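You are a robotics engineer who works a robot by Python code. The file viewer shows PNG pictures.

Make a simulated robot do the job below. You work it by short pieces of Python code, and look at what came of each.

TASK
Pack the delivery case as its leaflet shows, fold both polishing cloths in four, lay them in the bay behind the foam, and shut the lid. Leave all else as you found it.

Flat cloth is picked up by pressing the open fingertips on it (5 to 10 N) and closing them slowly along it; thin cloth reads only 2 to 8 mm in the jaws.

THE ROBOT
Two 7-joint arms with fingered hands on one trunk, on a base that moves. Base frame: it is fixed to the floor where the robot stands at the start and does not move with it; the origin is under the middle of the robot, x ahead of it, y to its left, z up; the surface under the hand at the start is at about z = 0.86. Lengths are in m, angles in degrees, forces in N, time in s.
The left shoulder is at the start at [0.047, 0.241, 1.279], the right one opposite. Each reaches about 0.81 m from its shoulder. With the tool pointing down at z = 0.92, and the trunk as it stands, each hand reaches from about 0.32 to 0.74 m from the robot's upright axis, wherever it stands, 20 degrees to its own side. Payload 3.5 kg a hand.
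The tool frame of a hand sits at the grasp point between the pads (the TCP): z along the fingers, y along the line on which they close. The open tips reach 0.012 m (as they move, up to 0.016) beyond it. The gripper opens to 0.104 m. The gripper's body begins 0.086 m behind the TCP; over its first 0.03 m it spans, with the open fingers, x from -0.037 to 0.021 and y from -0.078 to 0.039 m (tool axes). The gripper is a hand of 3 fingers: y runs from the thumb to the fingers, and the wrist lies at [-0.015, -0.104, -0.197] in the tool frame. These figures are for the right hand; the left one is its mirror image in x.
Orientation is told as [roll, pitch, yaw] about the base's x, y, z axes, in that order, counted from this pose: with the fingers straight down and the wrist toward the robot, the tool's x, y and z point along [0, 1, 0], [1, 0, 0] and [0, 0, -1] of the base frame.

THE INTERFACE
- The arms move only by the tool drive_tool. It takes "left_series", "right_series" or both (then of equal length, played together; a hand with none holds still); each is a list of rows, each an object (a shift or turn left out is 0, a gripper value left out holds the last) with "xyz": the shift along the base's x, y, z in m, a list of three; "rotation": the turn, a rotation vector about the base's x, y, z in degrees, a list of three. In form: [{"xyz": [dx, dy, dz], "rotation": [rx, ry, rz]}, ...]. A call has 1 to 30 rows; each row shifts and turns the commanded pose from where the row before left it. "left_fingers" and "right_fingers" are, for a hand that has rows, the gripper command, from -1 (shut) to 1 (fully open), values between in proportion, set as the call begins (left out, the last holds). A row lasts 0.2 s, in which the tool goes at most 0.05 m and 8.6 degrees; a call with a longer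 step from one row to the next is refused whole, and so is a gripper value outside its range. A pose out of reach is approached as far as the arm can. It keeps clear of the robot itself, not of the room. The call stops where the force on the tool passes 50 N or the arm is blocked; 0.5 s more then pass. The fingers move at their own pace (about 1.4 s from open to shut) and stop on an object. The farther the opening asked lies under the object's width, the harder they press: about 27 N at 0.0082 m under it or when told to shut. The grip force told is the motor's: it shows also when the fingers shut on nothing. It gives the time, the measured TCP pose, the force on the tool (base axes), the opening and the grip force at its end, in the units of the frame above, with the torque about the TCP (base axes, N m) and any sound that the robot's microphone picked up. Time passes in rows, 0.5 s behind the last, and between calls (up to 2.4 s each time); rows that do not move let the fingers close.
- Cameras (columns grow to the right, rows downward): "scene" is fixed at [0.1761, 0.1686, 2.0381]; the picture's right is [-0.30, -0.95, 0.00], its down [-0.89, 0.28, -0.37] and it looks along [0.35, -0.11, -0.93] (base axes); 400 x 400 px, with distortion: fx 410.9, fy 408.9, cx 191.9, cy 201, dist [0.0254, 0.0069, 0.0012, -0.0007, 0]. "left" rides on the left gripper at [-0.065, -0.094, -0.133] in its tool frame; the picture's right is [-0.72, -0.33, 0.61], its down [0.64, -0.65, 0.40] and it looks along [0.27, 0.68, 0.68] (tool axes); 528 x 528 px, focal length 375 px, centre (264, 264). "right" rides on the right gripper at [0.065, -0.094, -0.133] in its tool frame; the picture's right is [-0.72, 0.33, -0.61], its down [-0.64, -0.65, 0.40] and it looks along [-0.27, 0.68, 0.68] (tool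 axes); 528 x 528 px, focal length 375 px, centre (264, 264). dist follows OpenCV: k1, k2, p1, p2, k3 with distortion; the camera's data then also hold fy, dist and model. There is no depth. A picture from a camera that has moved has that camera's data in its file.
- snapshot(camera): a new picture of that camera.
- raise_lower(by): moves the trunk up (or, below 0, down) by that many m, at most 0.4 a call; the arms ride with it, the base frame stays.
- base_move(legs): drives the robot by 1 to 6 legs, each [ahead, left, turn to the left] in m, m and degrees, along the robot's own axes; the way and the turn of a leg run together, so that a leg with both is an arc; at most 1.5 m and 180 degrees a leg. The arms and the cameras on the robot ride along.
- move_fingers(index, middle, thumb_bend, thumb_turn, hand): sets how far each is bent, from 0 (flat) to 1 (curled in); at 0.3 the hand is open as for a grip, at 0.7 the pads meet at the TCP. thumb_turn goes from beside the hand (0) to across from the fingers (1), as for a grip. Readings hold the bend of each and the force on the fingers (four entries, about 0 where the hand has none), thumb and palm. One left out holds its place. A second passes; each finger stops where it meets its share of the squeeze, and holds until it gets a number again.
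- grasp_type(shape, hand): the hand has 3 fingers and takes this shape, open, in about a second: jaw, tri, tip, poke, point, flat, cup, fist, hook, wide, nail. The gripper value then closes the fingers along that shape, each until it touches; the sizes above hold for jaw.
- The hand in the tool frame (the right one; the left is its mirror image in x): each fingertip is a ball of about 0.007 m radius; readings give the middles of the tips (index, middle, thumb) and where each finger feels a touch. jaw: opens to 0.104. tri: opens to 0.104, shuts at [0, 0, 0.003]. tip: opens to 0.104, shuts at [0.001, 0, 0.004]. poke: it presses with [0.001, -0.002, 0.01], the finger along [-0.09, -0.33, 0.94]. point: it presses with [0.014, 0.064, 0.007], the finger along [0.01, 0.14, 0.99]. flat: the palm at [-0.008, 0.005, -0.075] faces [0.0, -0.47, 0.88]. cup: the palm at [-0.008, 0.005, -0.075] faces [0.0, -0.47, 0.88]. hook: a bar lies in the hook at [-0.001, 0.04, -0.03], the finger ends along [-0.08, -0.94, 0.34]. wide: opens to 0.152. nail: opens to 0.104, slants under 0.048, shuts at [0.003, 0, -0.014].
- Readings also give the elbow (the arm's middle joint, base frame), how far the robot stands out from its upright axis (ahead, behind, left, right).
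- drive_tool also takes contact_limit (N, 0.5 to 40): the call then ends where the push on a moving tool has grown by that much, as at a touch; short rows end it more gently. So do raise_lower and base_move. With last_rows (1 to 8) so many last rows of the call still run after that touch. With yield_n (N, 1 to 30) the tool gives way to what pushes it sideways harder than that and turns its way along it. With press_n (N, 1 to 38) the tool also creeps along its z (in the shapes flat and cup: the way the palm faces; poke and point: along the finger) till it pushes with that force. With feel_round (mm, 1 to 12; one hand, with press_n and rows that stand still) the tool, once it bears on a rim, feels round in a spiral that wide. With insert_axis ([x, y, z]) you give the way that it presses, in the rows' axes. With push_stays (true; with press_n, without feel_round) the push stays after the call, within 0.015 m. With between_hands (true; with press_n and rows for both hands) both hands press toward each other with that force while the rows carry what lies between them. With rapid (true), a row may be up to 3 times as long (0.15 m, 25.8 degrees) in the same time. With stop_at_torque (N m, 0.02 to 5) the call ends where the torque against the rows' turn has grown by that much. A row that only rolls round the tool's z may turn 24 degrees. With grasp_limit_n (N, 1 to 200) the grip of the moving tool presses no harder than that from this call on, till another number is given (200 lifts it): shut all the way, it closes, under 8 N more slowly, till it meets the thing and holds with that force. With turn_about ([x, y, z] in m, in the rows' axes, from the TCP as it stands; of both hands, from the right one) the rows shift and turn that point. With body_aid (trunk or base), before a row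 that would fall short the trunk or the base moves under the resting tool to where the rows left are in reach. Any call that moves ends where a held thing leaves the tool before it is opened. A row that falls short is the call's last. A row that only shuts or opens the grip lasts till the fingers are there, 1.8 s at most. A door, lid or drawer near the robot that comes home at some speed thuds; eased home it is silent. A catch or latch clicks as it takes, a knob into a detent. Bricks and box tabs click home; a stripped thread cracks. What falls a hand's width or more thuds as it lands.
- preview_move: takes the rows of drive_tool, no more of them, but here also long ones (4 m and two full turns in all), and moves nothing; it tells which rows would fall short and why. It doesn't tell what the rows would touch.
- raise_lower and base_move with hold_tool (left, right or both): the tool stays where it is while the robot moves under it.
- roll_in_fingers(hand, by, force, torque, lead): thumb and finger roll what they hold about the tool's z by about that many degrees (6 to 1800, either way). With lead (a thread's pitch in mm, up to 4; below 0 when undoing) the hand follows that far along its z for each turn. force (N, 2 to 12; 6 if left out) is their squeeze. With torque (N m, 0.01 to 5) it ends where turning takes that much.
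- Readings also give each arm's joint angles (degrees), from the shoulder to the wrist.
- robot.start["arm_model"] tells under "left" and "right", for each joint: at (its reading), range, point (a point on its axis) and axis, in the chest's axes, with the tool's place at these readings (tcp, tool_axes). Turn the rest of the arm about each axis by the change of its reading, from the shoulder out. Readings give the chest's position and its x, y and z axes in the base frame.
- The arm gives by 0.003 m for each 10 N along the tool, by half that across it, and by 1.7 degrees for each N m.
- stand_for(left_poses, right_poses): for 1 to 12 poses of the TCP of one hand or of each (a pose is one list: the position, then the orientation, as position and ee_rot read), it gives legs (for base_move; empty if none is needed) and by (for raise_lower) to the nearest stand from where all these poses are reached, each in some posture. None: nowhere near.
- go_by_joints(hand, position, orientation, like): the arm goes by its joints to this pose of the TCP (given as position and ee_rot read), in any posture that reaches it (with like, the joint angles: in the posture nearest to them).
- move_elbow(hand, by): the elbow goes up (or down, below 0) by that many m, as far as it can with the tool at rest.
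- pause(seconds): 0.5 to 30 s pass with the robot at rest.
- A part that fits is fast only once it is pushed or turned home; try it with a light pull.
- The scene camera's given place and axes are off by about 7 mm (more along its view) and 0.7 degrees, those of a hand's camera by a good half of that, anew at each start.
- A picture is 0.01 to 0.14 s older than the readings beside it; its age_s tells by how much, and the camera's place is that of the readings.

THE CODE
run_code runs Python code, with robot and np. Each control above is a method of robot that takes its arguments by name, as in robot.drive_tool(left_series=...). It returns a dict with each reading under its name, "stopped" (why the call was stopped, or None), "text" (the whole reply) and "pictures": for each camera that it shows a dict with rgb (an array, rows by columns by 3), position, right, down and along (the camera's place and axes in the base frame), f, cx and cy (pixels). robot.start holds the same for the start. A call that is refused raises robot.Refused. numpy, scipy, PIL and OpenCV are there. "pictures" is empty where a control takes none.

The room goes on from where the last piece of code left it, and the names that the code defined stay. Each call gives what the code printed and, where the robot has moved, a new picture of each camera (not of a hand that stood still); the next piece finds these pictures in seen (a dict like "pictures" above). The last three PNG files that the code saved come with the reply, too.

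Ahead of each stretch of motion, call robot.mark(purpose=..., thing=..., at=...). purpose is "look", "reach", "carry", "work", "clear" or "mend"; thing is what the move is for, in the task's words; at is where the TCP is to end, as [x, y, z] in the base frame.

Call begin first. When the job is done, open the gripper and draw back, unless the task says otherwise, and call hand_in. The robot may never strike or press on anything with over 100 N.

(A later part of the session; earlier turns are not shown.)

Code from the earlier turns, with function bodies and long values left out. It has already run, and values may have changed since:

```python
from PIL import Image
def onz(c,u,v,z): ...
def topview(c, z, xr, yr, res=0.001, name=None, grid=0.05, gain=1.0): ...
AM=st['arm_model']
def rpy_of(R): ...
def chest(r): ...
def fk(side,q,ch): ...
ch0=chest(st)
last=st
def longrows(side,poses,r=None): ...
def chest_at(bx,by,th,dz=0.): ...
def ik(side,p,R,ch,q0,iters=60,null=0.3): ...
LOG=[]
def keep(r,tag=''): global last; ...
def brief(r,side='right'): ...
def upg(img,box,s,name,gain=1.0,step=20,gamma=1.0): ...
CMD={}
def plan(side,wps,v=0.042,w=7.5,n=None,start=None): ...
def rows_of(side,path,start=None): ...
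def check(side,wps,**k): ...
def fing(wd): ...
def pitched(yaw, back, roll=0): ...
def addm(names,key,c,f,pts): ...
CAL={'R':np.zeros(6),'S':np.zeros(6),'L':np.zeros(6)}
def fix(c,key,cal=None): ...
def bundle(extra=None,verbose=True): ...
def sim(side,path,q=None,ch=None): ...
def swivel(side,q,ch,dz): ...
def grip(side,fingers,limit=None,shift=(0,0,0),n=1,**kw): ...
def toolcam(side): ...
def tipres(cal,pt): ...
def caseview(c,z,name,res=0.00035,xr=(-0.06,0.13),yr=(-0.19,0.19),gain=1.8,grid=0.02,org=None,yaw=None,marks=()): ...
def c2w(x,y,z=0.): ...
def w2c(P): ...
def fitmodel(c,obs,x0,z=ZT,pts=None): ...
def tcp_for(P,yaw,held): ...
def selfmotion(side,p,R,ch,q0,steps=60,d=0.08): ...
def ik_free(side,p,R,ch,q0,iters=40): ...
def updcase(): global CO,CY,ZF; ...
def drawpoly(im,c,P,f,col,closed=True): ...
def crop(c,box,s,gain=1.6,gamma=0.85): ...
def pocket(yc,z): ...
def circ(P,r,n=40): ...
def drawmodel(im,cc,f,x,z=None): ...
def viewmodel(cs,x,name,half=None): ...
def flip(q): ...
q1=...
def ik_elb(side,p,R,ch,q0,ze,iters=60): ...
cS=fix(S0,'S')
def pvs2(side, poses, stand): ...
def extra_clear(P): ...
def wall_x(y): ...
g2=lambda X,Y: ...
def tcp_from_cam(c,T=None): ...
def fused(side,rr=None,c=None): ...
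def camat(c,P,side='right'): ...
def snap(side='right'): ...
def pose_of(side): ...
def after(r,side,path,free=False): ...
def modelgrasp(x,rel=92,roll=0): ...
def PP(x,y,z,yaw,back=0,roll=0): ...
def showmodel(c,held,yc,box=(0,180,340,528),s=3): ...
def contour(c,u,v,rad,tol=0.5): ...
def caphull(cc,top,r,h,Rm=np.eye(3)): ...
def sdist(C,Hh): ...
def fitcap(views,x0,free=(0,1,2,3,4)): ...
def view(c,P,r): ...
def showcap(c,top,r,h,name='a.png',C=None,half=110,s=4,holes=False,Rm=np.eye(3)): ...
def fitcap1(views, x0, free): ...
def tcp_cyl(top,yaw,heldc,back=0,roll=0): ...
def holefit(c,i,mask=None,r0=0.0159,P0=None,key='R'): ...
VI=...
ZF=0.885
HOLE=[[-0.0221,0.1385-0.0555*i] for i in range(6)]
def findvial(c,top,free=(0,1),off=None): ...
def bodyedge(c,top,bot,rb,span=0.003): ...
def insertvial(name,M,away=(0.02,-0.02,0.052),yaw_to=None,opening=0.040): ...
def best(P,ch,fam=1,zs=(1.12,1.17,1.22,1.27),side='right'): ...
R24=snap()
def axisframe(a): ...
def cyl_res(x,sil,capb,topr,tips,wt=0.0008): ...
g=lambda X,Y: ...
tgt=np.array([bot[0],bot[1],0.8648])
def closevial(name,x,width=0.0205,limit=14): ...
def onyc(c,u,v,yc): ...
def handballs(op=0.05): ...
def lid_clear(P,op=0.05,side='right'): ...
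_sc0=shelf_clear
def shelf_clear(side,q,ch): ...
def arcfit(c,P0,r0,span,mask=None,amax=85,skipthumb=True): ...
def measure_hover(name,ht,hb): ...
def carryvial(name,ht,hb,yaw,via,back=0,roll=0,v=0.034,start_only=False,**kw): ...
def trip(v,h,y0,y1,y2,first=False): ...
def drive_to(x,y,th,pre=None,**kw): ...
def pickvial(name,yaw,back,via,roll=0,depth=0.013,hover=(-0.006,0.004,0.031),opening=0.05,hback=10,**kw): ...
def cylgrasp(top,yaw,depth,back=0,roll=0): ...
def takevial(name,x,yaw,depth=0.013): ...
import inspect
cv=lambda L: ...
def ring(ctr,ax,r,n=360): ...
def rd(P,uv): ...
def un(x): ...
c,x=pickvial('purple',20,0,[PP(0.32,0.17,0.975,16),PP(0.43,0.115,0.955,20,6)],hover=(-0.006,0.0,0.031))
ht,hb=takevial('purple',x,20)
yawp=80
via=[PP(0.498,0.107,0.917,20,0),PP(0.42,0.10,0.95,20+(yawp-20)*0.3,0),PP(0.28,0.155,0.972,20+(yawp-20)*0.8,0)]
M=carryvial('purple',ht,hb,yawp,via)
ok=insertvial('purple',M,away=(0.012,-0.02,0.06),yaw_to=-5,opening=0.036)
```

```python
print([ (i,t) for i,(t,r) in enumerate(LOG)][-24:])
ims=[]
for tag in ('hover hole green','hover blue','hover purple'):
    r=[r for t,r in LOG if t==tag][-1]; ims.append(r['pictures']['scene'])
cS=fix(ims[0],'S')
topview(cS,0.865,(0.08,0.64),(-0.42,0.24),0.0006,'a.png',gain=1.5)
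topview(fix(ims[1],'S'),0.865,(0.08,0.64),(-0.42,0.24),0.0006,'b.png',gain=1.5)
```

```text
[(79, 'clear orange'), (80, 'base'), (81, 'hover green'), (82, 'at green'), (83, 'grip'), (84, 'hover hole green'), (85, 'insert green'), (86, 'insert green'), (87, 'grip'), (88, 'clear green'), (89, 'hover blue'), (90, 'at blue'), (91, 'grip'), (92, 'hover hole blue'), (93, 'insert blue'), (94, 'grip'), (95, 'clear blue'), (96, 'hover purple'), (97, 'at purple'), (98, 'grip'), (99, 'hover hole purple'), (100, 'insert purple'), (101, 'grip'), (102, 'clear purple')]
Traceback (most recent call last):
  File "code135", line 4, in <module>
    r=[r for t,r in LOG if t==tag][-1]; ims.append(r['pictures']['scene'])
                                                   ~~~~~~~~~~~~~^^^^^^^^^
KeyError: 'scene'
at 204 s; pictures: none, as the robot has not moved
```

```python
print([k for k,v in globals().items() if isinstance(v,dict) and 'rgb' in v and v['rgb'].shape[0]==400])
S_now=fix(seen['scene'],'S') if 'scene' in seen else fix(robot.snapshot(camera='scene')['pictures']['scene'],'S')
S_st=fix(robot.start['pictures']['scene'],'S')
topview(S_st,0.865,(0.08,0.64),(-0.42,0.24),0.0006,'a.png',gain=1.5)
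topview(S_now,0.865,(0.08,0.64),(-0.42,0.24),0.0006,'b.png',gain=1.5)
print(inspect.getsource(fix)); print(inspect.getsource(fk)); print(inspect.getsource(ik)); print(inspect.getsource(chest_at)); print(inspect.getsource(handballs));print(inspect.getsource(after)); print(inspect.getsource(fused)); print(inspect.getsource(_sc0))
```

```text
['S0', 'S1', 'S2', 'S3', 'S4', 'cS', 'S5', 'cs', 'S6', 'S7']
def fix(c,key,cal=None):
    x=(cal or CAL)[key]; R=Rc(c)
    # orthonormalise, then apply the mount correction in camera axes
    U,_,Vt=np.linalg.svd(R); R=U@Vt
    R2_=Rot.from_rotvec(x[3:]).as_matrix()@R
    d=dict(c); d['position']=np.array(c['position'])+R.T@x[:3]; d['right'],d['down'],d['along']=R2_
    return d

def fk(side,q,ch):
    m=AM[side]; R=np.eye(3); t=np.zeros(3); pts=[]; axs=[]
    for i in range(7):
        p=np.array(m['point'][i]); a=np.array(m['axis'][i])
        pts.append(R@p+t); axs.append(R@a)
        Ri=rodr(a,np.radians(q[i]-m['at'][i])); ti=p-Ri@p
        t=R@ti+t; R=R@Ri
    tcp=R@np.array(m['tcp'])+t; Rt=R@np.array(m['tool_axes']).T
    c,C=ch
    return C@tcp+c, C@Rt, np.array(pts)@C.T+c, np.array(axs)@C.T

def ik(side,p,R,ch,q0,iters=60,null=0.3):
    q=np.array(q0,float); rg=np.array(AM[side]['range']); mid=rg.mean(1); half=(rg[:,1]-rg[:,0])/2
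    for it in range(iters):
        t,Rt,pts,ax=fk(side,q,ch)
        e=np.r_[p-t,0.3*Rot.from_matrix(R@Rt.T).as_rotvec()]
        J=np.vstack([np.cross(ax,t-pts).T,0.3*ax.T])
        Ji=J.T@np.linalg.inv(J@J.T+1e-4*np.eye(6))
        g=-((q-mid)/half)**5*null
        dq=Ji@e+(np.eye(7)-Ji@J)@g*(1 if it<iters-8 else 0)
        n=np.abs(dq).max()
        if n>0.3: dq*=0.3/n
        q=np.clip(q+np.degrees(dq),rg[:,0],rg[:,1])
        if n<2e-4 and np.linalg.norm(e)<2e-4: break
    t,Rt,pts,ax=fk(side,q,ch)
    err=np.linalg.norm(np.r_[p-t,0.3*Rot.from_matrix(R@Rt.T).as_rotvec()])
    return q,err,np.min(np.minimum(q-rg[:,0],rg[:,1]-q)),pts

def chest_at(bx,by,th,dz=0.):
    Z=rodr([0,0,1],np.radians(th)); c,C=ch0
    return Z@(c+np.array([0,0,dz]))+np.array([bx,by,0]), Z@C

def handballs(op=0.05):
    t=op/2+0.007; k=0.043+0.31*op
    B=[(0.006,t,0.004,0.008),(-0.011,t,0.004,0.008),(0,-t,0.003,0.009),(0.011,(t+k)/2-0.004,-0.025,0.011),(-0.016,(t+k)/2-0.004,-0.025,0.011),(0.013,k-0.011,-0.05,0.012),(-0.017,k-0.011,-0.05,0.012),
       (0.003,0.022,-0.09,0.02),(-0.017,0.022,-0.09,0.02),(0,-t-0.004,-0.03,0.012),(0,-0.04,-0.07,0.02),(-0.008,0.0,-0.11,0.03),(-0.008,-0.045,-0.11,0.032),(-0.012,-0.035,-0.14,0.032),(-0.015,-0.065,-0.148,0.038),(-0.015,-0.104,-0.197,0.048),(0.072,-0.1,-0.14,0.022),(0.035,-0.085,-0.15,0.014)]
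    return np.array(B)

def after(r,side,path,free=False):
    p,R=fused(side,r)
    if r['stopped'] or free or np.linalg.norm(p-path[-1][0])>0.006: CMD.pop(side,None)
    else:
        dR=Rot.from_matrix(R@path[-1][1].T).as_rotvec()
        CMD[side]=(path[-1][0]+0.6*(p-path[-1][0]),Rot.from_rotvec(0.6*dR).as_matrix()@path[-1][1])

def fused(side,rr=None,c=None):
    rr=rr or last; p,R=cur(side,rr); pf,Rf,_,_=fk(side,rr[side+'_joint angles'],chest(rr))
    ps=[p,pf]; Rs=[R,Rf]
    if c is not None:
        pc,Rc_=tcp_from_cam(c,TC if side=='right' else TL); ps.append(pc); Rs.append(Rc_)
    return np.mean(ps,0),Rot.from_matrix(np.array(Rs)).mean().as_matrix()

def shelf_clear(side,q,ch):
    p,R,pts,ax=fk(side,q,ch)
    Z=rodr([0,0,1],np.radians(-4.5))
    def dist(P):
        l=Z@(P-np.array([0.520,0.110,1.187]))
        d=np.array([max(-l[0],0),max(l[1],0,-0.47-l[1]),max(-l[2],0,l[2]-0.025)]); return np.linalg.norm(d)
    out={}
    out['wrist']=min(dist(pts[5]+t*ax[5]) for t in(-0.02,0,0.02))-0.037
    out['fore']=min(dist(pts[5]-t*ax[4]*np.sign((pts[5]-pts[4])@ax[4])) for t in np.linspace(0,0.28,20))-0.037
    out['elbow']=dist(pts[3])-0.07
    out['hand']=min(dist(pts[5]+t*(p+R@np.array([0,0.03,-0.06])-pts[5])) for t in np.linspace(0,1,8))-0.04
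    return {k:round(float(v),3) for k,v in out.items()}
at 204 s; pictures: a.png, b.png
```

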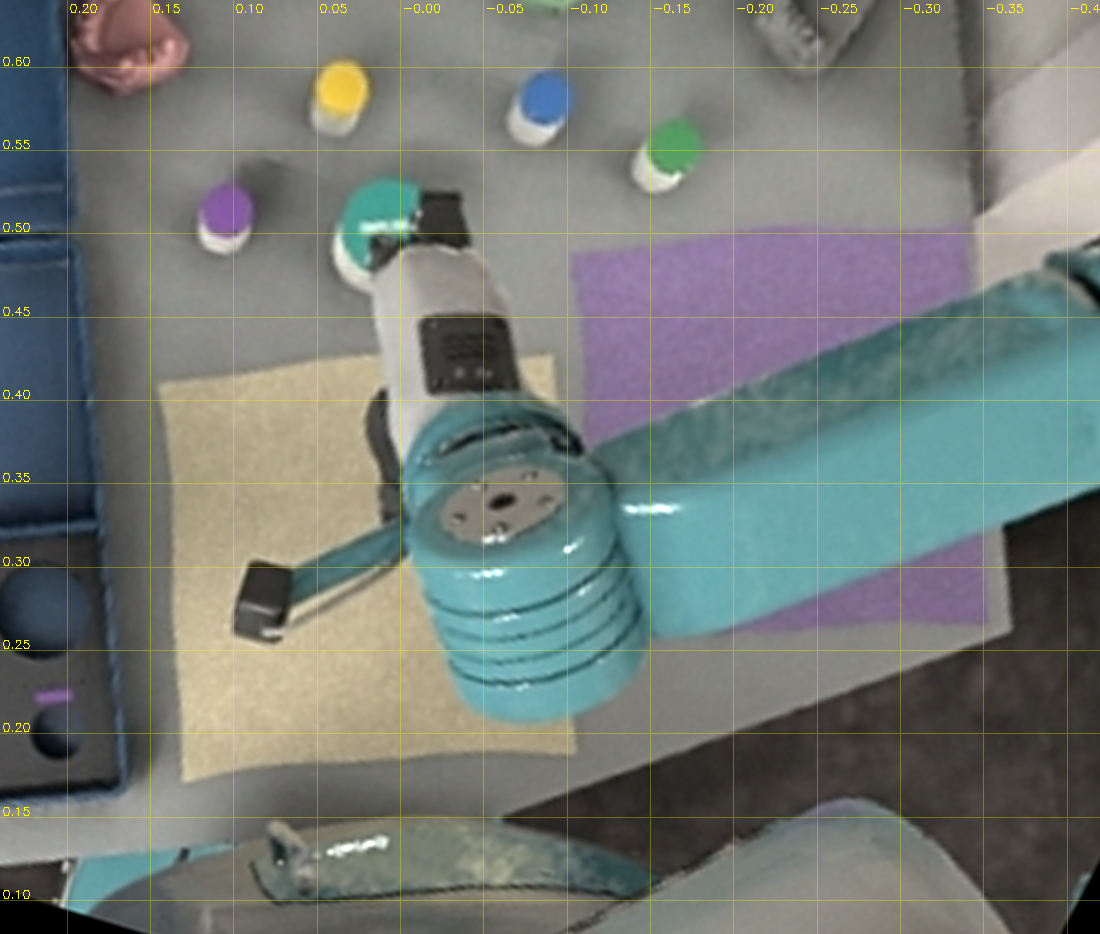

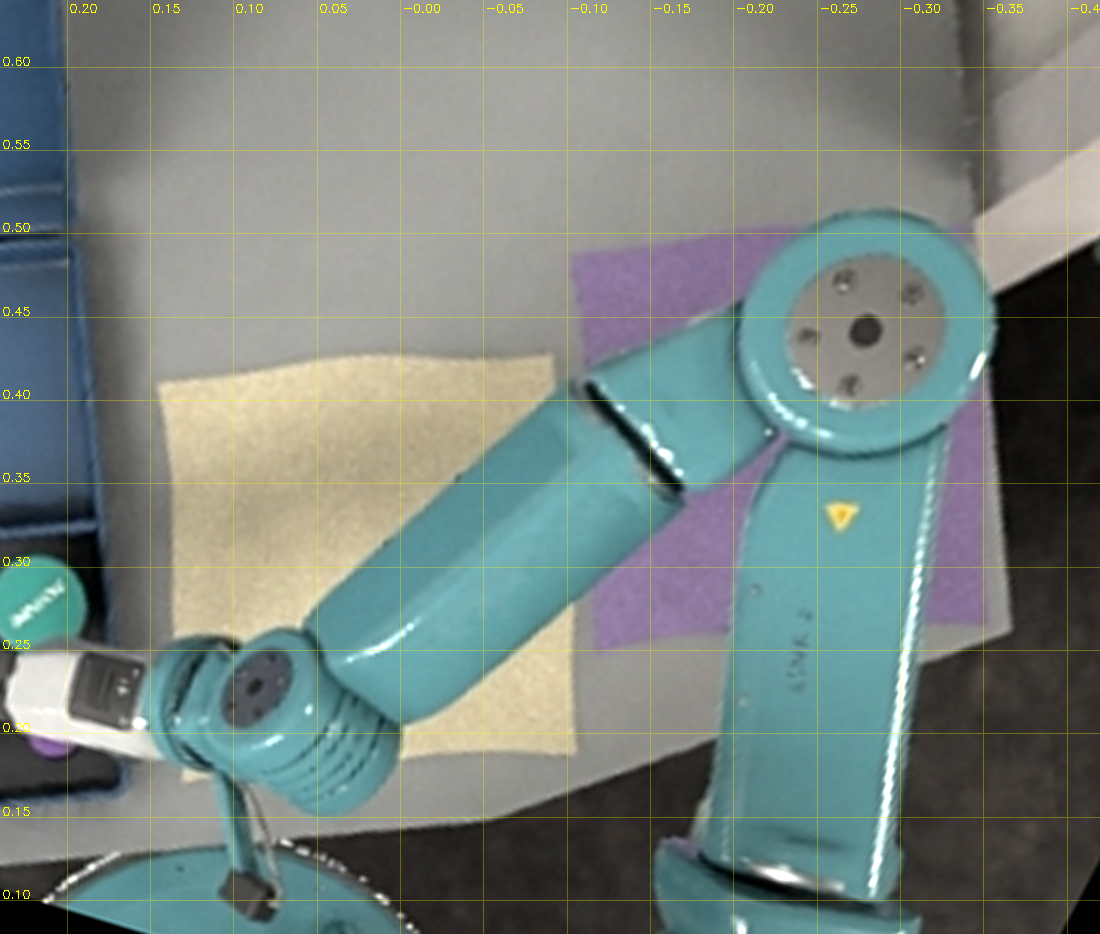

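```python
c=snap(); cc=fix(c,'R')
upg(c['rgb'],(30,455,390,528),4,'a.png',1.4,20,0.85)
topview(cc,0.865,(0.15,0.44),(0.09,0.19),0.0003,'b.png',gain=1.5,grid=0.02)
im=np.array(Image.open('b.png')); Image.fromarray(np.rot90(im,-1).copy()).save('b.png')
print(CAL)
print(last['left_position'],last['left_joint angles'],last['chest position'],ch0)
print(AM['left']['range'])
```

```text
{'R': array([-0.00193159, -0.0004139 ,  0.00363655, -0.01015207, -0.00648932,
       -0.00348373]), 'S': array([ 0.00327785, -0.00053095,  0.00075032,  0.00246121, -0.00080491,
        0.00845914]), 'L': array([-0.00027285,  0.00562084,  0.00044014,  0.00342331,  0.00029286,
       -0.00031946])}
[-0.0298, 0.5997, 1.1956] [66.3, 113.5, -22.6, 125.8, 108.3, -78.1, 25.0] [-0.0761, 0.0999, 1.1986] (array([ 2.7200e-02, -4.0000e-04,  1.2802e+00]), array([[ 0.9972,  0.    ,  0.0753],
       [ 0.    ,  1.    ,  0.    ],
       [-0.0753,  0.    ,  0.9972]]))
[[-66.0, 170.0], [-23.0, 147.0], [-147.0, 147.0], [2.0, 144.0], [-164.0, 164.0], [-115.0, 115.0], [-172.0, 172.0]]
at 204 s; pictures: a.png, b.png
```

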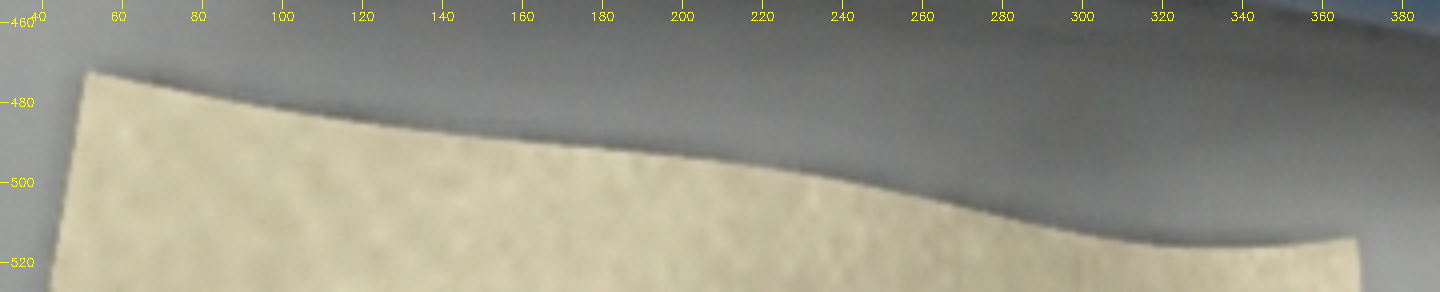

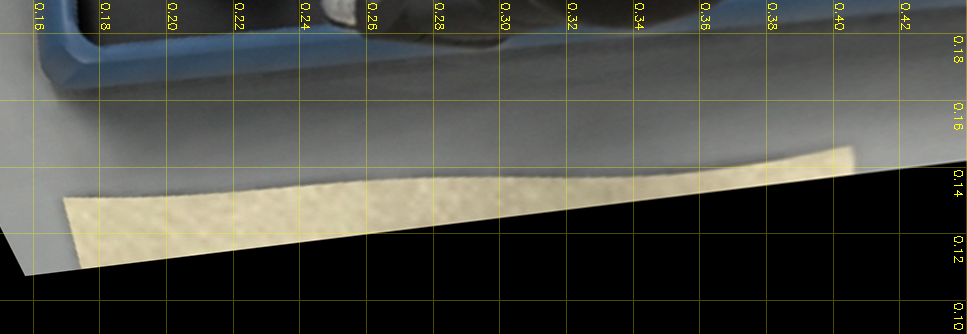

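```python
ZT=0.8635
CL={'tan':np.array([(0.409,0.1455),(0.427,-0.092),(0.188,-0.106),(0.171,0.1305)]),'purple':np.array([(0.488,-0.104),(0.502,-0.339),(0.266,-0.352),(0.251,-0.117)])} # FL FR NR NL
def cframe(C):
    u=(C[0]+C[1]-C[2]-C[3])/2; L=np.linalg.norm(u); u/=L; return u,np.array([-u[1],u[0]]),L,np.degrees(np.arctan2(u[1],u[0]))
def foldposes(C,side,inset=0.022,dyaw=6,pend=40,e=0.004,d=0.048):
    u,v,L,th=cframe(C); sg=1 if side=='left' else -1
    F=(C[0] if sg>0 else C[1])-sg*inset*v; N=(C[3] if sg>0 else C[2])-sg*inset*v
    yaw=th-sg*dyaw; P=lambda s,z,b:PP(*(N+(F-N)*s/L),z,yaw,b)
    sp=L-e-d+0.012; z0=ZT+0.0125
    return dict(hover=P(L-e-d/2,z0+0.025,1.5),down=P(L-e-d/2,z0,1.5),shut=P(L-e-d+0.008,z0,1.5),
        arc=[P(sp-0.025,z0+0.03,6),P(L/2,z0+0.062,pend*0.45),P(L-sp+0.025,z0+0.035,pend*0.85),P(L-sp,z0+0.012,pend)],away=P(L-sp-0.05,z0+0.05,pend))
def seq(D): return [D['hover'],D['down'],D['shut']]+D['arc']+[D['away']]
QN={'right':[108,50,-123,105,-133,53,-94],'left':[108,50,123,105,133,-53,94]}
def margin(side,poses,stand,dz,q=None):
    ch=chest_at(*stand,dz); q=np.array(q if q is not None else QN[side],float); out=[]
    for p,R in poses:
        q,err,mg,pts=ik(side,p,R,ch,q); out.append((mg if err<0.001 else -err*1000,q.round(0),np.linalg.norm(pts[5]-pts[1]),pts[3].round(2)))
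    return out
# mirror check
ch=chest_at(0,0,0,0); print(fk('right',QN['right'],ch)[0],fk('left',QN['left'],ch)[0])
for sgn in ([1,1,1,1,-1,-1,-1],[1,1,-1,1,-1,-1,-1],[1,1,1,1,-1,1,-1]):
    print(sgn,fk('left',np.array(QN['right'])*sgn,ch)[0])
```

```text
[ 0.55825368 -0.27582868  1.01433224] [-0.1616629   0.56195467  1.08186563]
[1, 1, 1, 1, -1, -1, -1] [0.3902906  0.11881379 1.0474402 ]
[1, 1, -1, 1, -1, -1, -1] [-0.1616629   0.56195467  1.08186563]
[1, 1, 1, 1, -1, 1, -1] [0.61941449 0.19290471 1.30569691]
at 204 s; pictures: none, as the robot has not moved
```

```python
import itertools
pr,Rr,ptr,_=fk('right',QN['right'],ch); Mm=np.diag([1,-1,1])
for sgn in itertools.product([1,-1],repeat=5):
    s_=np.r_[1,sgn[0],sgn[1],1,sgn[2:]]; pl,Rl,ptl,_=fk('left',np.array(QN['right'])*s_,ch)
    if np.linalg.norm(pl-Mm@pr)<0.03: print(s_,pl,np.abs(Rl-Mm@Rr@np.diag([-1,1,1])).max()); SG=s_
print(AM['left'])
```

```text
[1 1 1 1 1 1 1] [0.55823844 0.2749814  1.01431882] 0.0001378848199770355
{'at': [64.78, 103.63, -21.68, 123.74, 101.72, -85.04, 27.99], 'range': [[-66.0, 170.0], [-23.0, 147.0], [-147.0, 147.0], [2.0, 144.0], [-164.0, 164.0], [-115.0, 115.0], [-172.0, 172.0]], 'point': [[0.02, 0.1735, 0.0], [0.02, 0.2405, 0.0], [0.0007, 0.3285, 0.0091], [-0.0236, 0.5361, 0.05], [0.0468, 0.5191, 0.1094], [0.1827, 0.4306, 0.2071], [0.219, 0.4306, 0.1658]], 'axis': [[0.0, -1.0, 0.0], [0.4261, 0.0, 0.9047], [0.2132, -0.9718, -0.1004], [0.6596, 0.2189, -0.719], [-0.7178, 0.4674, -0.5161], [-0.3524, -0.8831, -0.3097], [-0.6603, 0.0001, 0.751]], 'slides': [False, False, False, False, False, False, False], 'tcp': [0.3017, 0.4155, 0.0183], 'tool_axes': [[0.0, 1.0, -0.0002], [0.9972, 0.0001, 0.0754], [0.0754, -0.0002, -0.9972]]}
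at 204 s; pictures: none, as the robot has not moved
```

```python
QN['left']=[108,50,-123,105,47,-53,86]
DL,DR=foldposes(CL['tan'],'left'),foldposes(CL['tan'],'right')
for dz in (-0.08,0.0):
  for bx in (-0.26,-0.22,-0.18,-0.14):
    st=(bx,0.0195-0.063*(0.3-bx),3.6)
    for side,D in (('left',DL),('right',DR)):
        o=margin(side,seq(D),st,dz); print(dz,bx,side,[int(a[0]) for a in o],[round(a[2],2) for a in (o[1],o[-1])],o[1][1],o[-1][1])
print(pvs2('right',seq(DR),(-0.2,-0.012,3.6))); print(pvs2('left',seq(DL),(-0.2,-0.012,3.6)))
```

```text
-0.08 -0.26 left [40, 38, 41, 46, 35, 23, 23, 10] [np.float64(0.52), np.float64(0.28)] [ 70.  16. -71.  63.  38. -60.  45.] [  5.  25. -45. 134. -38. -62.  52.]
-0.08 -0.26 right [39, 38, 38, 29, 6, -47, -71, -53] [np.float64(0.53), np.float64(0.28)] [  88.   16. -106.   62. -122.   46. -121.] [ 110.   -4. -147.  134. -164.  106.  -18.]
-0.08 -0.22 left [46, 45, 46, 43, 26, 16, 17, 4] [np.float64(0.49), np.float64(0.26)] [ 68.  22. -73.  78.  36. -65.  53.] [ -3.  25. -46. 139. -45. -62.  52.]
-0.08 -0.22 right [36, 34, 31, 24, 4, -39, -72, -55] [np.float64(0.49), np.float64(0.26)] [  88.   22. -106.   77. -130.   51. -111.] [ 107.   -8. -147.  139. -164.  115.  -15.]
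-0.08 -0.18 left [45, 45, 43, 38, 17, 9, 12, 0] [np.float64(0.45), np.float64(0.24)] [ 67.  27. -76.  90.  33. -70.  60.] [ -9.  27. -50. 143. -53. -62.  54.]
-0.08 -0.18 right [31, 28, 26, 20, 2, -36, -75, -101] [np.float64(0.45), np.float64(0.23)] [  88.   26. -105.   89. -136.   57. -103.] [ 108.  -23. -147.  144. -152.  115.    3.]
-0.08 -0.14 left [40, 41, 38, 28, 9, 4, 8, -20] [np.float64(0.41), np.float64(0.23)] [ 66.  31. -78. 101.  31. -74.  66.] [-15.  30. -56. 144. -63. -64.  58.]
-0.08 -0.14 right [27, 23, 22, 17, 1, -39, -116, -110] [np.float64(0.42), np.float64(0.23)] [  87.   30. -104.  100. -140.   63.  -98.] [ 103.  -23. -147.  144. -142.  115.   11.]
0.0 -0.26 left [36, 33, 36, 42, 43, 35, 38, 23] [np.float64(0.55), np.float64(0.34)] [ 63.  10. -69.  50.  32. -49.  42.] [  1.  26. -47. 120. -51. -51.  68.]
0.0 -0.26 right [35, 32, 34, 20, -21, -79, -106, -91] [np.float64(0.55), np.float64(0.33)] [  79.   10. -108.   48. -124.   37. -121.] [  97.   -7. -147.  122. -164.  106.  -15.]
0.0 -0.22 left [43, 40, 41, 46, 34, 28, 32, 19] [np.float64(0.51), np.float64(0.32)] [ 59.  17. -69.  68.  27. -56.  50.] [ -5.  28. -49. 125. -57. -53.  70.]
0.0 -0.22 right [29, 27, 24, 14, -34, -76, -106, -95] [np.float64(0.52), np.float64(0.31)] [  79.   17. -107.   66. -136.   44. -108.] [  94.  -10. -147.  126. -164.  115.  -13.]
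0.0 -0.18 left [48, 45, 46, 45, 25, 23, 27, 15] [np.float64(0.48), np.float64(0.31)] [ 55.  23. -70.  81.  23. -62.  56.] [-10.  30. -53. 128. -64. -56.  74.]
0.0 -0.18 right [22, 20, 17, 10, -44, -77, -109, -134] [np.float64(0.48), np.float64(0.29)] [  78.   23. -107.   80. -144.   50. -100.] [  90.  -15. -147.  131. -164.  115.   -9.]
0.0 -0.14 left [47, 48, 45, 36, 18, 18, 24, 13] [np.float64(0.44), np.float64(0.29)] [ 52.  27. -71.  92.  20. -67.  61.] [-13.  33. -58. 131. -72. -60.  78.]
0.0 -0.14 right [17, 14, 12, 6, -46, -81, -126, -182] [np.float64(0.45), np.float64(0.28)] [  77.   27. -106.   91. -150.   56.  -95.] [  88.  -23. -147.  135. -155.  115.    2.]
right hand would fall short: row 6, 7, 8 (row 6: joint 3, 5 at its end (1 is at the shoulder); short by 0.041 m and 11.0 degrees; the last pose is in reach with the trunk moved by 0.05 m; with body_aid the robot looks for a place from which the rows are in reach)
left hand would fall short: row 8 (row 8: the arm would meet the robot's body; short by 0.018 m and 0.0 degrees; the last pose is in reach with the trunk moved by 0.05 m; with body_aid the robot looks for a place from which the rows are in reach)
at 204 s; pictures: scene
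```

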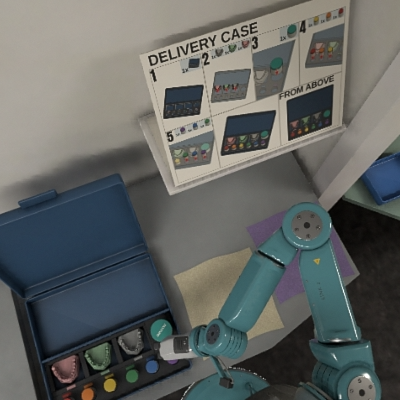

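```python
QB=[60,17,-69,68,27,-56,50]; QN={'left':QB,'right':QB}
def half(C):  # after the far-to-near fold
    return np.array([(C[0]+C[3])/2,(C[1]+C[2])/2,C[2],C[3]])
def fold2poses(Hc,toward,pend=40,e=0.0,d=0.05,z0=ZT+0.014):
    # toward='right': the left short edge goes to the right
    A=(Hc[0]+Hc[3])/2; B=(Hc[1]+Hc[2])/2
    F,N=(A,B) if toward=='right' else (B,A)
    L=np.linalg.norm(F-N); yaw=np.degrees(np.arctan2(*(F-N)[::-1])); P=lambda s,z,b:PP(*(N+(F-N)*s/L),z,yaw,b); sp=L-e-d+0.012
    return dict(hover=P(L-e-d/2,z0+0.025,1.5),down=P(L-e-d/2,z0,1.5),shut=P(L-e-d+0.008,z0,1.5),
        arc=[P(sp-0.025,z0+0.03,6),P(L/2,z0+0.062,pend*0.45),P(L-sp+0.025,z0+0.035,pend*0.85),P(L-sp,z0+0.012,pend)],away=P(L-sp-0.05,z0+0.05,pend))
for name,sts in (('tan',[(-0.25,-0.015,3.6),(-0.22,-0.013,3.6)]),('purple',[(-0.17,-0.26,3.4),(-0.15,-0.26,3.4)])):
  for st in sts:
    C=CL[name]
    for side in ('left','right'):
        o=margin(side,seq(foldposes(C,side)),st,0); print(name,st,'f1',side,[int(a[0]) for a in o],round(o[1][2],2),o[1][1],o[-1][1])
    for side,tw in (('right','right'),('left','left')):
        D=fold2poses(half(C),tw); o=margin(side,[foldposes(C,side)['away']]+seq(D),st,0,q=[0,26,-47,120,-51,-51,68]); print(name,st,'f2',side,[int(a[0]) for a in o],round(o[2][2],2),o[2][1],o[-1][1],o[-1][3])
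```

```text
tan (-0.25, -0.015, 3.6) f1 left [36, 34, 37, 43, 40, 33, 36, 22] 0.54 [ 61.  12. -66.  55.  29. -52.  43.] [ -0.  26. -48. 121. -52. -52.  69.]
tan (-0.25, -0.015, 3.6) f1 right [36, 34, 36, 43, 41, 34, 37, 22] 0.54 [ 61.  11. -66.  54.  30. -51.  42.] [  0.  26. -48. 121. -52. -52.  68.]
tan (-0.25, -0.015, 3.6) f2 right [22, 23, 21, 24, 31, 41, 39, 32, 29] 0.55 [ 61.  -2. -70.  50.  82. -57. -54.] [ 40.  22. -22.  55. 107. -86. -94.] [ 0.   -0.34  1.06]
tan (-0.25, -0.015, 3.6) f2 left [22, 23, 21, 24, 31, 41, 40, 34, 30] 0.55 [ 61.  -2. -70.  50.  81. -56. -52.] [ 38.  22. -21.  58. 107. -84. -93.] [-0.05  0.34  1.06]
tan (-0.22, -0.013, 3.6) f1 left [41, 39, 41, 46, 34, 29, 32, 19] 0.51 [ 57.  17. -66.  68.  26. -57.  48.] [ -5.  28. -49. 125. -57. -53.  70.]
tan (-0.22, -0.013, 3.6) f1 right [40, 39, 41, 46, 34, 29, 33, 19] 0.52 [ 57.  16. -66.  66.  26. -57.  48.] [ -4.  27. -49. 124. -57. -53.  70.]
tan (-0.22, -0.013, 3.6) f2 right [19, 27, 25, 28, 35, 45, 43, 35, 32] 0.53 [ 59.   3. -72.  62.  77. -56. -45.] [ 32.  25. -21.  67. 108. -83. -90.] [ 0.   -0.36  1.05]
tan (-0.22, -0.013, 3.6) f2 left [19, 27, 26, 29, 35, 46, 43, 36, 33] 0.53 [ 58.   3. -72.  63.  77. -56. -43.] [ 31.  25. -20.  69. 108. -82. -89.] [-0.05  0.36  1.04]
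purple (-0.17, -0.26, 3.4) f1 left [36, 34, 37, 43, 40, 33, 36, 22] 0.54 [ 60.  12. -66.  56.  29. -52.  43.] [ -0.  26. -48. 122. -52. -52.  69.]
purple (-0.17, -0.26, 3.4) f1 right [36, 34, 37, 43, 40, 34, 37, 22] 0.54 [ 60.  12. -66.  56.  29. -52.  43.] [ -0.  26. -48. 121. -53. -52.  68.]
purple (-0.17, -0.26, 3.4) f2 right [22, 23, 21, 24, 31, 41, 40, 33, 30] 0.55 [ 61.  -1. -70.  51.  81. -57. -53.] [ 39.  22. -21.  56. 107. -85. -94.] [ 0.08 -0.59  1.06]
purple (-0.17, -0.26, 3.4) f2 left [22, 23, 21, 24, 31, 42, 40, 34, 30] 0.55 [ 61.  -1. -70.  51.  81. -57. -52.] [ 38.  22. -21.  57. 107. -84. -93.] [0.04 0.1  1.06]
purple (-0.15, -0.26, 3.4) f1 left [40, 38, 40, 45, 36, 30, 33, 20] 0.52 [ 58.  15. -66.  64.  26. -56.  46.] [ -3.  28. -49. 124. -55. -53.  70.]
purple (-0.15, -0.26, 3.4) f1 right [39, 38, 40, 45, 36, 30, 34, 20] 0.52 [ 58.  15. -66.  64.  26. -56.  47.] [ -3.  26. -49. 123. -56. -53.  69.]
purple (-0.15, -0.26, 3.4) f2 right [20, 26, 24, 27, 34, 44, 42, 35, 32] 0.53 [ 59.   2. -71.  59.  78. -56. -46.] [ 34.  24. -21.  64. 108. -83. -91.] [ 0.08 -0.6   1.05]
purple (-0.15, -0.26, 3.4) f2 left [20, 27, 25, 28, 34, 44, 42, 35, 32] 0.53 [ 59.   2. -71.  60.  78. -56. -46.] [ 33.  24. -20.  65. 108. -83. -91.] [0.03 0.11 1.05]
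at 204 s; pictures: none, as the robot has not moved
```

```python
ims=[]
for i,(t,r) in enumerate(LOG):
    if 'right' in r.get('pictures',{}):
        a=r['pictures']['right']['along']; 
        if a[0]<-0.2: print(i,t,np.round(a,2),np.round(r['pictures']['right']['position'],2)); ims.append(i)
sel=[LOG[i][1]['pictures']['right']['rgb'] for i in (ims[0],ims[len(ims)//3],ims[2*len(ims)//3],ims[-1])]
im=np.vstack([np.hstack(sel[:2]),np.hstack(sel[2:])]); Image.fromarray((255*(im/255.)**0.7).astype(np.uint8)).save('a.png')
l=robot.snapshot(camera='left')['pictures']['left']; Image.fromarray(l['rgb']).save('b.png')
```

```text
Traceback (most recent call last):
  File "code142", line 6, in <module>
    sel=[LOG[i][1]['pictures']['right']['rgb'] for i in (ims[0],ims[len(ims)//3],ims[2*len(ims)//3],ims[-1])]
                                                         ~~~^^^
IndexError: list index out of range
at 204 s; pictures: none, as the robot has not moved
```

```python
cand=[(k,v) for k,v in globals().items() if isinstance(v,dict) and 'rgb' in v and v['rgb'].shape[0]==528]
for k,v in cand: print(k,np.round(v['along'],2),np.round(v['position'],2))
l=robot.snapshot(camera='left')['pictures']['left']; Image.fromarray(l['rgb']).save('b.png')
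cand.sort(key=lambda kv:kv[1]['along'][0])
sel=[v['rgb'] for k,v in cand[:4]]
im=np.vstack([np.hstack(sel[:2]),np.hstack(sel[2:])]); Image.fromarray((255*(im/255.)**0.7).astype(np.uint8)).save('a.png')
print([(t,r['robot x, y, heading']) for t,r in LOG if t=='base'])
```

```text
R0 [ 0.68 -0.27 -0.68] [0.25 0.11 1.34]
L0 [ 0.68  0.27 -0.68] [0.24 0.35 1.41]
R1 [ 0.72  0.12 -0.68] [0.08 0.31 1.34]
L1 [ 0.45  0.58 -0.68] [-0.06  0.51  1.41]
c [ 0.43  0.58 -0.68] [0.12 0.11 1.1 ]
R3 [ 0.78  0.31 -0.55] [0.47 0.13 1.04]
cc [ 0.44  0.59 -0.68] [0.12 0.12 1.09]
R4 [ 0.69  0.24 -0.68] [0.5  0.15 1.03]
R5 [ 0.69  0.24 -0.68] [0.5  0.15 1.03]
TC [-0.27  0.68  0.68] [ 0.06 -0.09 -0.13]
TL [0.27 0.68 0.68] [-0.06 -0.09 -0.13]
R6 [ 0.7   0.23 -0.68] [0.5  0.15 1.02]
R7 [ 0.54  0.55 -0.63] [0.3 0.1 1.1]
R8 [ 0.15  0.72 -0.68] [0.21 0.37 1.06]
R9 [ 0.25  0.7  -0.67] [0.2  0.35 1.09]
cL [ 0.68  0.27 -0.68] [0.23 0.35 1.41]
cR [ 0.73  0.13 -0.67] [0.08 0.32 1.33]
R10 [ 0.25 -0.74 -0.63] [0.5  0.07 1.1 ]
R11 [-0.08 -0.69 -0.72] [0.7  0.01 1.03]
R12 [-0.09 -0.69 -0.72] [0.3  0.48 1.07]
cq [ 0.45  0.58 -0.68] [-0.06  0.51  1.41]
R13 [-0.02 -0.7  -0.72] [0.31 0.45 1.1 ]
R14 [ 0.61 -0.61 -0.51] [ 0.5  -0.09  1.06]
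R15 [ 0.46 -0.58 -0.68] [ 0.58 -0.14  1.02]
R16 [ 0.13  0.72 -0.68] [0.22 0.19 1.06]
R17 [ 0.29  0.68 -0.68] [0.23 0.2  1.09]
R18 [ 0.61  0.41 -0.68] [ 0.38 -0.03  1.07]
R19 [ 0.61  0.41 -0.68] [ 0.38 -0.03  1.04]
R20 [ 0.27  0.68 -0.68] [0.21 0.12 1.07]
R21 [ 0.36  0.64 -0.68] [0.23 0.13 1.09]
R22 [ 0.72  0.14 -0.68] [0.45 0.05 1.06]
R23 [ 0.8  -0.2  -0.56] [0.54 0.1  1.05]
R24 [-0.31 -0.66 -0.68] [0.55 0.02 1.07]
R25 [-0.26 -0.68 -0.68] [0.55 0.01 1.02]
R26 [-0.26 -0.68 -0.68] [0.55 0.01 1.03]
R27 [-0.26 -0.68 -0.68] [0.53 0.02 1.07]
TCf [-0.27  0.69  0.67] [ 0.07 -0.09 -0.13]
R28 [-0.93  0.14 -0.35] [0.5  0.04 0.99]
R29 [-0.92  0.13 -0.37] [0.5  0.04 0.96]
R30 [ 0.11  0.77 -0.63] [0.56 0.06 1.05]
c2 [ 0.23 -0.7  -0.68] [0.18 0.43 1.05]
c3 [ 0.23 -0.7  -0.68] [0.18 0.43 1.04]
[('base', [-0.1153, 0.0754, 29.1])]
at 204 s; pictures: b.png, a.png
```

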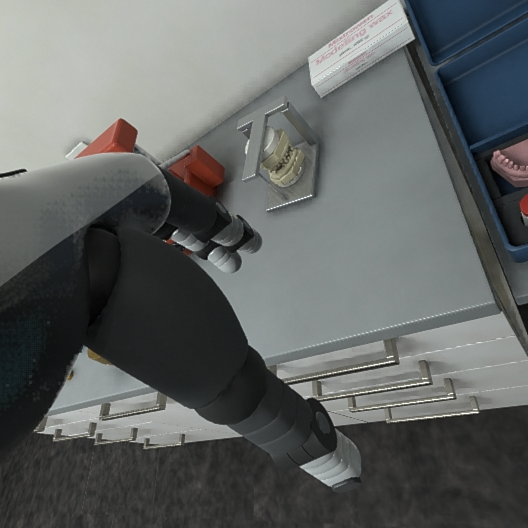

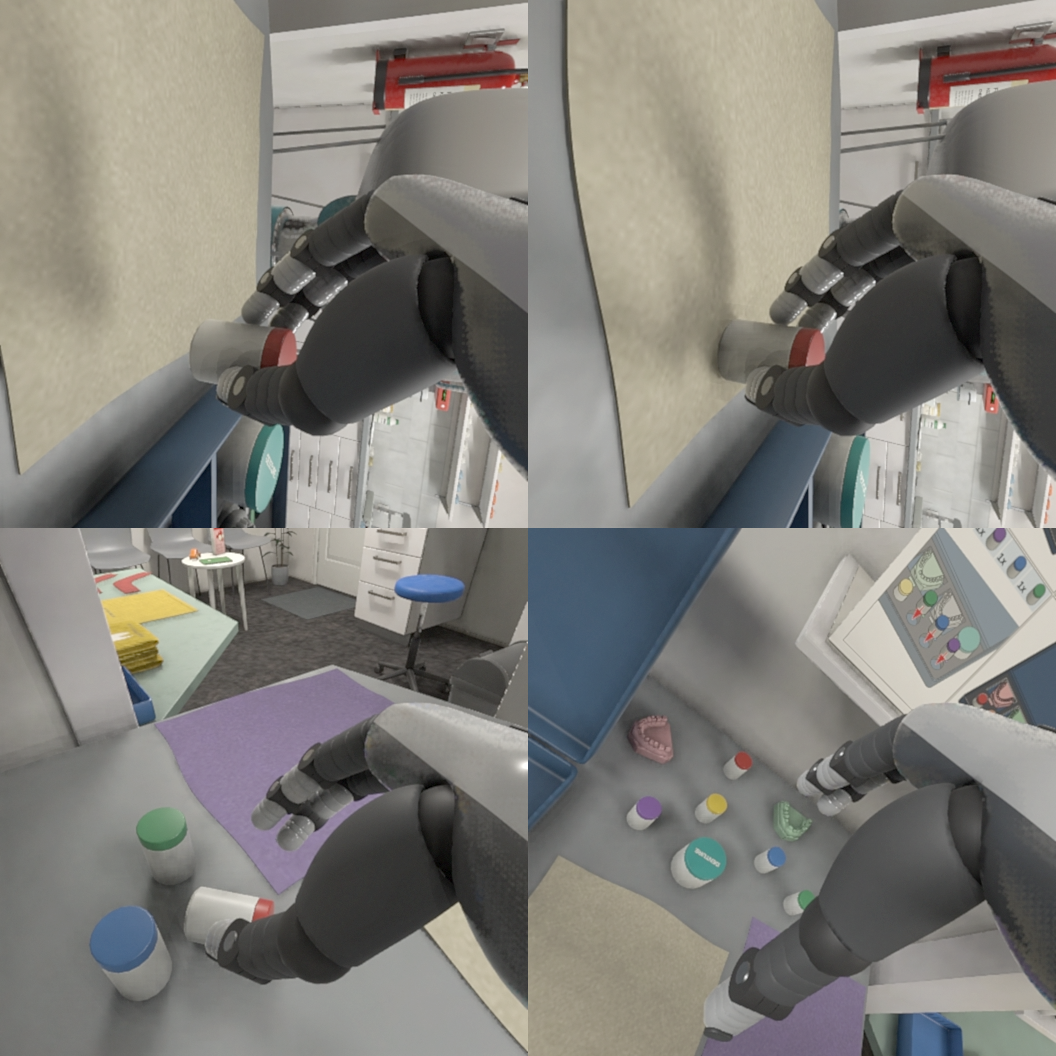

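```python
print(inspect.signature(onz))
for uv in ((412,140),(378,140),(435,160),(410,105),(357,92)): print(uv,np.round(onz(fix(R24,'R'),uv,0.0),2))
st=(-0.24,-0.0145,3.6); ch=chest_at(*st,0)
q0=np.array(last['right_joint angles']); print(fk('right',q0,ch)[0], fk('left',last['left_joint angles'],ch)[0])
def jpath(side,q0,q1,ch,op=0.036):
    B=handballs(op).copy()
    if side=='left': B[:,0]*=-1
    for t in np.linspace(0,1,13):
        p,R,pts,ax=fk(side,q0+(q1-q0)*t,ch); W=p+B[:,:3]@R.T
        print(round(t,2),p.round(3),'low',round((W[:,2]-B[:,3]).min(),3),'ymax',round((W[:,1]+B[:,3]).max(),3),'xmax',round((W[:,0]+B[:,3]).max(),3),'zmax',round((W[:,2]+B[:,3]).max(),3),pts[3].round(2))
tgt=PP(0.33,-0.09,0.99,9.6,5)
q1=ik('right',*tgt,ch,QB)[0]; print(q1.round(0)); jpath('right',q0,q1,ch)
```

```text
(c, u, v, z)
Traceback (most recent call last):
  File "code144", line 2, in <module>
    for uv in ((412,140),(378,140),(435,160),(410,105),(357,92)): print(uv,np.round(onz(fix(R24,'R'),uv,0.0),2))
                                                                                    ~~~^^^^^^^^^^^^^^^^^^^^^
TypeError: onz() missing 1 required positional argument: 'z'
at 204 s; pictures: none, as the robot has not moved
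```

```python
for uv in ((412,140),(378,140),(435,160),(410,105),(357,92)): print(uv,np.round(onz(fix(R24,'R'),*uv,0.0),2))
st=(-0.24,-0.0145,3.6); ch=chest_at(*st,0)
q0=np.array(last['right_joint angles']); print(fk('right',q0,ch)[0], fk('left',last['left_joint angles'],ch)[0])
def jpath(side,q0,q1,ch,op=0.036):
    B=handballs(op).copy()
    if side=='left': B[:,0]*=-1
    for t in np.linspace(0,1,13):
        p,R,pts,ax=fk(side,q0+(q1-q0)*t,ch); W=p+B[:,:3]@R.T
        print(round(t,2),p.round(3),'low',round((W[:,2]-B[:,3]).min(),3),'ymax',round((W[:,1]+B[:,3]).max(),3),'xmax',round((W[:,0]+B[:,3]).max(),3),'zmax',round((W[:,2]+B[:,3]).max(),3),pts[3].round(2))
tgt=PP(0.33,-0.09,0.99,9.6,5)
q1=ik('right',*tgt,ch,QB)[0]; print(q1.round(0)); jpath('right',q0,q1,ch)
```

```text
(412, 140) [-1.34 -1.65  0.  ]
(378, 140) [-1.15 -1.76  0.  ]
(435, 160) [-1.26 -1.38  0.  ]
(410, 105) [-1.76 -2.13  0.  ]
(357, 92) [-1.61 -2.58  0.  ]
[ 0.09746754 -0.05611593  1.06299808] [0.0413742  0.41941813 1.29448041]
[ 66.  31. -72.  98.  31. -73.  60.]
0.0 [ 0.097 -0.056  1.063] low 1.05 ymax -0.002 xmax 0.147 zmax 1.305 [ 0.07 -0.4   1.35]
0.08 [ 0.052 -0.014  1.068] low 1.049 ymax 0.023 xmax 0.128 zmax 1.303 [ 0.08 -0.4   1.34]
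0.17 [0.023 0.031 1.099] low 1.072 ymax 0.058 xmax 0.12 zmax 1.301 [ 0.08 -0.4   1.32]
0.25 [0.02  0.072 1.149] low 1.109 ymax 0.096 xmax 0.124 zmax 1.321 [ 0.09 -0.39  1.31]
0.33 [0.047 0.102 1.205] low 1.139 ymax 0.125 xmax 0.155 zmax 1.322 [ 0.09 -0.39  1.29]
0.42 [0.101 0.115 1.252] low 1.167 ymax 0.139 xmax 0.207 zmax 1.3 [ 0.09 -0.39  1.28]
0.5 [0.173 0.109 1.277] low 1.185 ymax 0.138 xmax 0.241 zmax 1.305 [ 0.09 -0.38  1.26]
0.58 [0.249 0.086 1.274] low 1.168 ymax 0.118 xmax 0.269 zmax 1.295 [ 0.09 -0.38  1.24]
0.67 [0.314 0.05  1.243] low 1.128 ymax 0.091 xmax 0.333 zmax 1.274 [ 0.09 -0.38  1.23]
0.75 [0.359 0.009 1.189] low 1.103 ymax 0.063 xmax 0.374 zmax 1.265 [ 0.09 -0.37  1.21]
0.83 [ 0.376 -0.031  1.121] low 1.095 ymax 0.026 xmax 0.403 zmax 1.254 [ 0.09 -0.37  1.19]
0.92 [ 0.365 -0.065  1.052] low 1.031 ymax -0.016 xmax 0.399 zmax 1.241 [ 0.08 -0.37  1.18]
1.0 [ 0.33 -0.09  0.99] low 0.976 ymax -0.016 xmax 0.383 zmax 1.225 [ 0.08 -0.37  1.16]
at 204 s; pictures: none, as the robot has not moved
```

```python
robot.mark(purpose='reach',thing='tan polishing cloth',at=DR['down'][0].tolist())
r=keep(robot.raise_lower(by=0.08),'raise'); CMD.clear(); print(r['stopped'],r['right_position'],r['chest position'])
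r=drive_to(-0.24,-0.0145,3.6)
tgt=PP(0.35,-0.08,0.97,9.6,3)
q1=ik('right',*tgt,chest(last),QB)[0]
try:
    r=keep(robot.go_by_joints(hand='right',position=tgt[0].tolist(),orientation=[float(a) for a in rpy_of(tgt[1])],like=q1.tolist()),'flip'); CMD.clear(); brief(r); print(r['text'][-400:])
except robot.Refused as e: print('refused',e)
```

```text
None [0.2118, 0.1854, 1.0418] [-0.0928, 0.09, 1.2799]
base [-0.243, -0.0142, 3.2] None [0.0626, 0.4207, 1.2749] [0.1004, -0.0561, 1.044]
t 211.7 stop None pos [0.349, -0.0804, 0.9702] rot [0.1, -3.1, 9.4] F [-0.1, -0.2, -0.2] T [0.01, 0.0, -0.01] w 0.0358 gf 0.2 q [64.0, 25.2, -67.7, 87.9, 31.1, -70.7, 53.3] elb [0.0776, -0.3405, 1.1458]
, -0.0263, 0.0036]]
right_joint angles: [64.0, 25.2, -67.7, 87.9, 31.1, -70.7, 53.3]
right_elbow: [0.0776, -0.3405, 1.1458]
trunk travel left (down, up): [-0.374, 0.38]
robot x, y, heading: [-0.2432, -0.0143, 3.2]
stands out: [0.65, 0.24, 0.6, 0.418]
chest position: [-0.2155, -0.0119, 1.2796]
chest axes: [[0.9955, 0.057, -0.0761], [-0.0572, 0.9984, 0.0001], [0.076, 0.0043, 0.9971]]
stops so far: 1
at 212 s; pictures: scene, right, left
```

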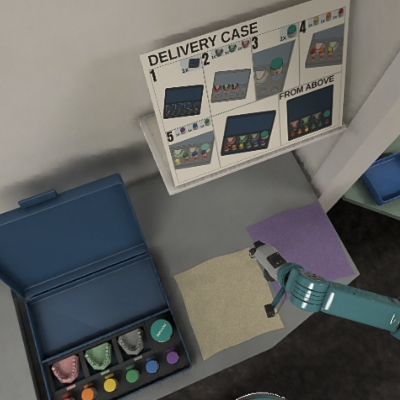

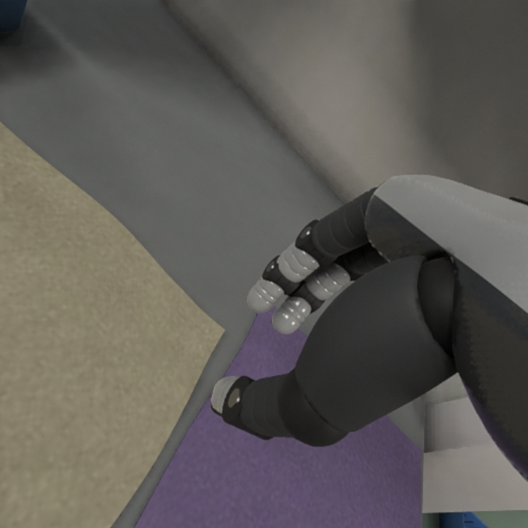

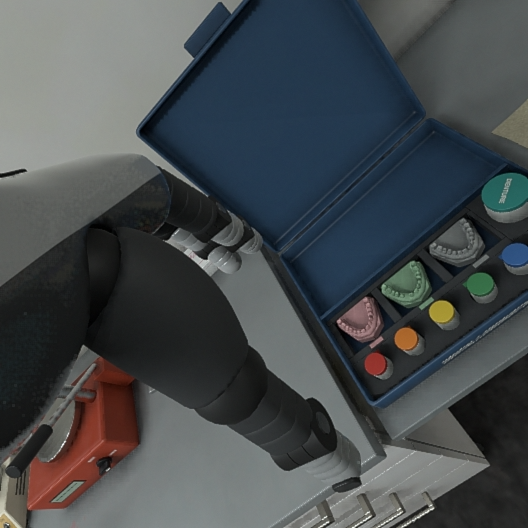

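```python
def plan2(WL,WR,v=0.042,w=7.5,n=None):
    n=n or max(len(plan('left',WL,v,w)),len(plan('right',WR,v,w)))
    return plan('left',WL,v,w,n),plan('right',WR,v,w,n)
def check2(WL,WR,**k):
    a,b=plan2(WL,WR,**k); return len(a),robot.preview_move(left_series=rows_of('left',a),right_series=rows_of('right',b))['text'].split('\n')[0:2]
def extra(r): return [l for l in r['text'].split('\n') if not any(l.startswith(x) for x in('t:','left_','right_','trunk','robot x','stands','chest','left j','right j'))]
def run2(a,b,fl=None,fr=None,tag='',**kw):
    A=dict(left_series=rows_of('left',a),right_series=rows_of('right',b))
    if fl is not None: A['left_fingers']=float(fl)
    if fr is not None: A['right_fingers']=float(fr)
    r=keep(robot.drive_tool(**A,**kw),tag); free=any(k in kw for k in('press_n','yield_n'))
    after(r,'left',a,free); after(r,'right',b,free)
    for s in ('left','right'): brief(r,s); print('   tips',r[s+'_fingertips'],'ff',r[s+'_finger forces'],r.get(s+'_mean force'))
    print(extra(r)); return r
def go2(WL,WR,fl=None,fr=None,v=0.042,w=7.5,n=None,hold=0,tag='',**kw):
    a,b=plan2(WL,WR,v,w,n); return run2(a+[a[-1]]*hold,b+[b[-1]]*hold,fl,fr,tag,**kw)
def scene(): return fix(robot.snapshot(camera='scene')['pictures']['scene'],'S')
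Sa=scene(); cR=fix(snap('right'),'R')
a=topview(Sa,0.865,(0.14,0.52),(-0.16,0.2),0.0005,None,gain=1.5); b=topview(cR,0.865,(0.14,0.52),(-0.16,0.2),0.0005,None,gain=1.5)
Image.fromarray(np.hstack([a,b])).save('a.png')
WL=[PP(0.22,0.27,1.12,0,0),PP(0.35,0.135,0.95,-2.4,1.5),DL['hover']]; WR=[PP(0.385,-0.073,0.935,9.6,2),DR['hover']]
print(check2(WL,WR)); print(DL['down'][0],DR['down'][0])
print(robot.preview_move(left_series=longrows('left',WL+seq(DL)),right_series=longrows('right',[PP(0.36,-0.078,0.96,9.6,2)]+WR+seq(DR)))['text'][:500])
```

```text
(15, ['every row is in reach', 'left fingertips at the last pose, as now bent (base frame): [[0.439, 0.114, 0.9], [0.441, 0.131, 0.899], [0.323, 0.125, 0.898]]'])
[0.38244526 0.12178279 0.876     ] [ 0.39765795 -0.07168112  0.876     ]
Traceback (most recent call last):
  File "code147", line 23, in <module>
    print(robot.preview_move(left_series=longrows('left',WL+seq(DL)),right_series=longrows('right',[PP(0.36,-0.078,0.96,9.6,2)]+WR+seq(DR)))['text'][:500])
                                         ~~~~~~~~^^^^^^^^^^^^^^^^^^^
  File "code6", line 9, in longrows
    q=np.array(P[:3],float); Q=Rtool(P[3:])
ValueError: setting an array element with a sequence. The requested array has an inhomogeneous shape after 2 dimensions. The detected shape was (2, 3) + inhomogeneous part.
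at 212 s; pictures: scene, a.png
```

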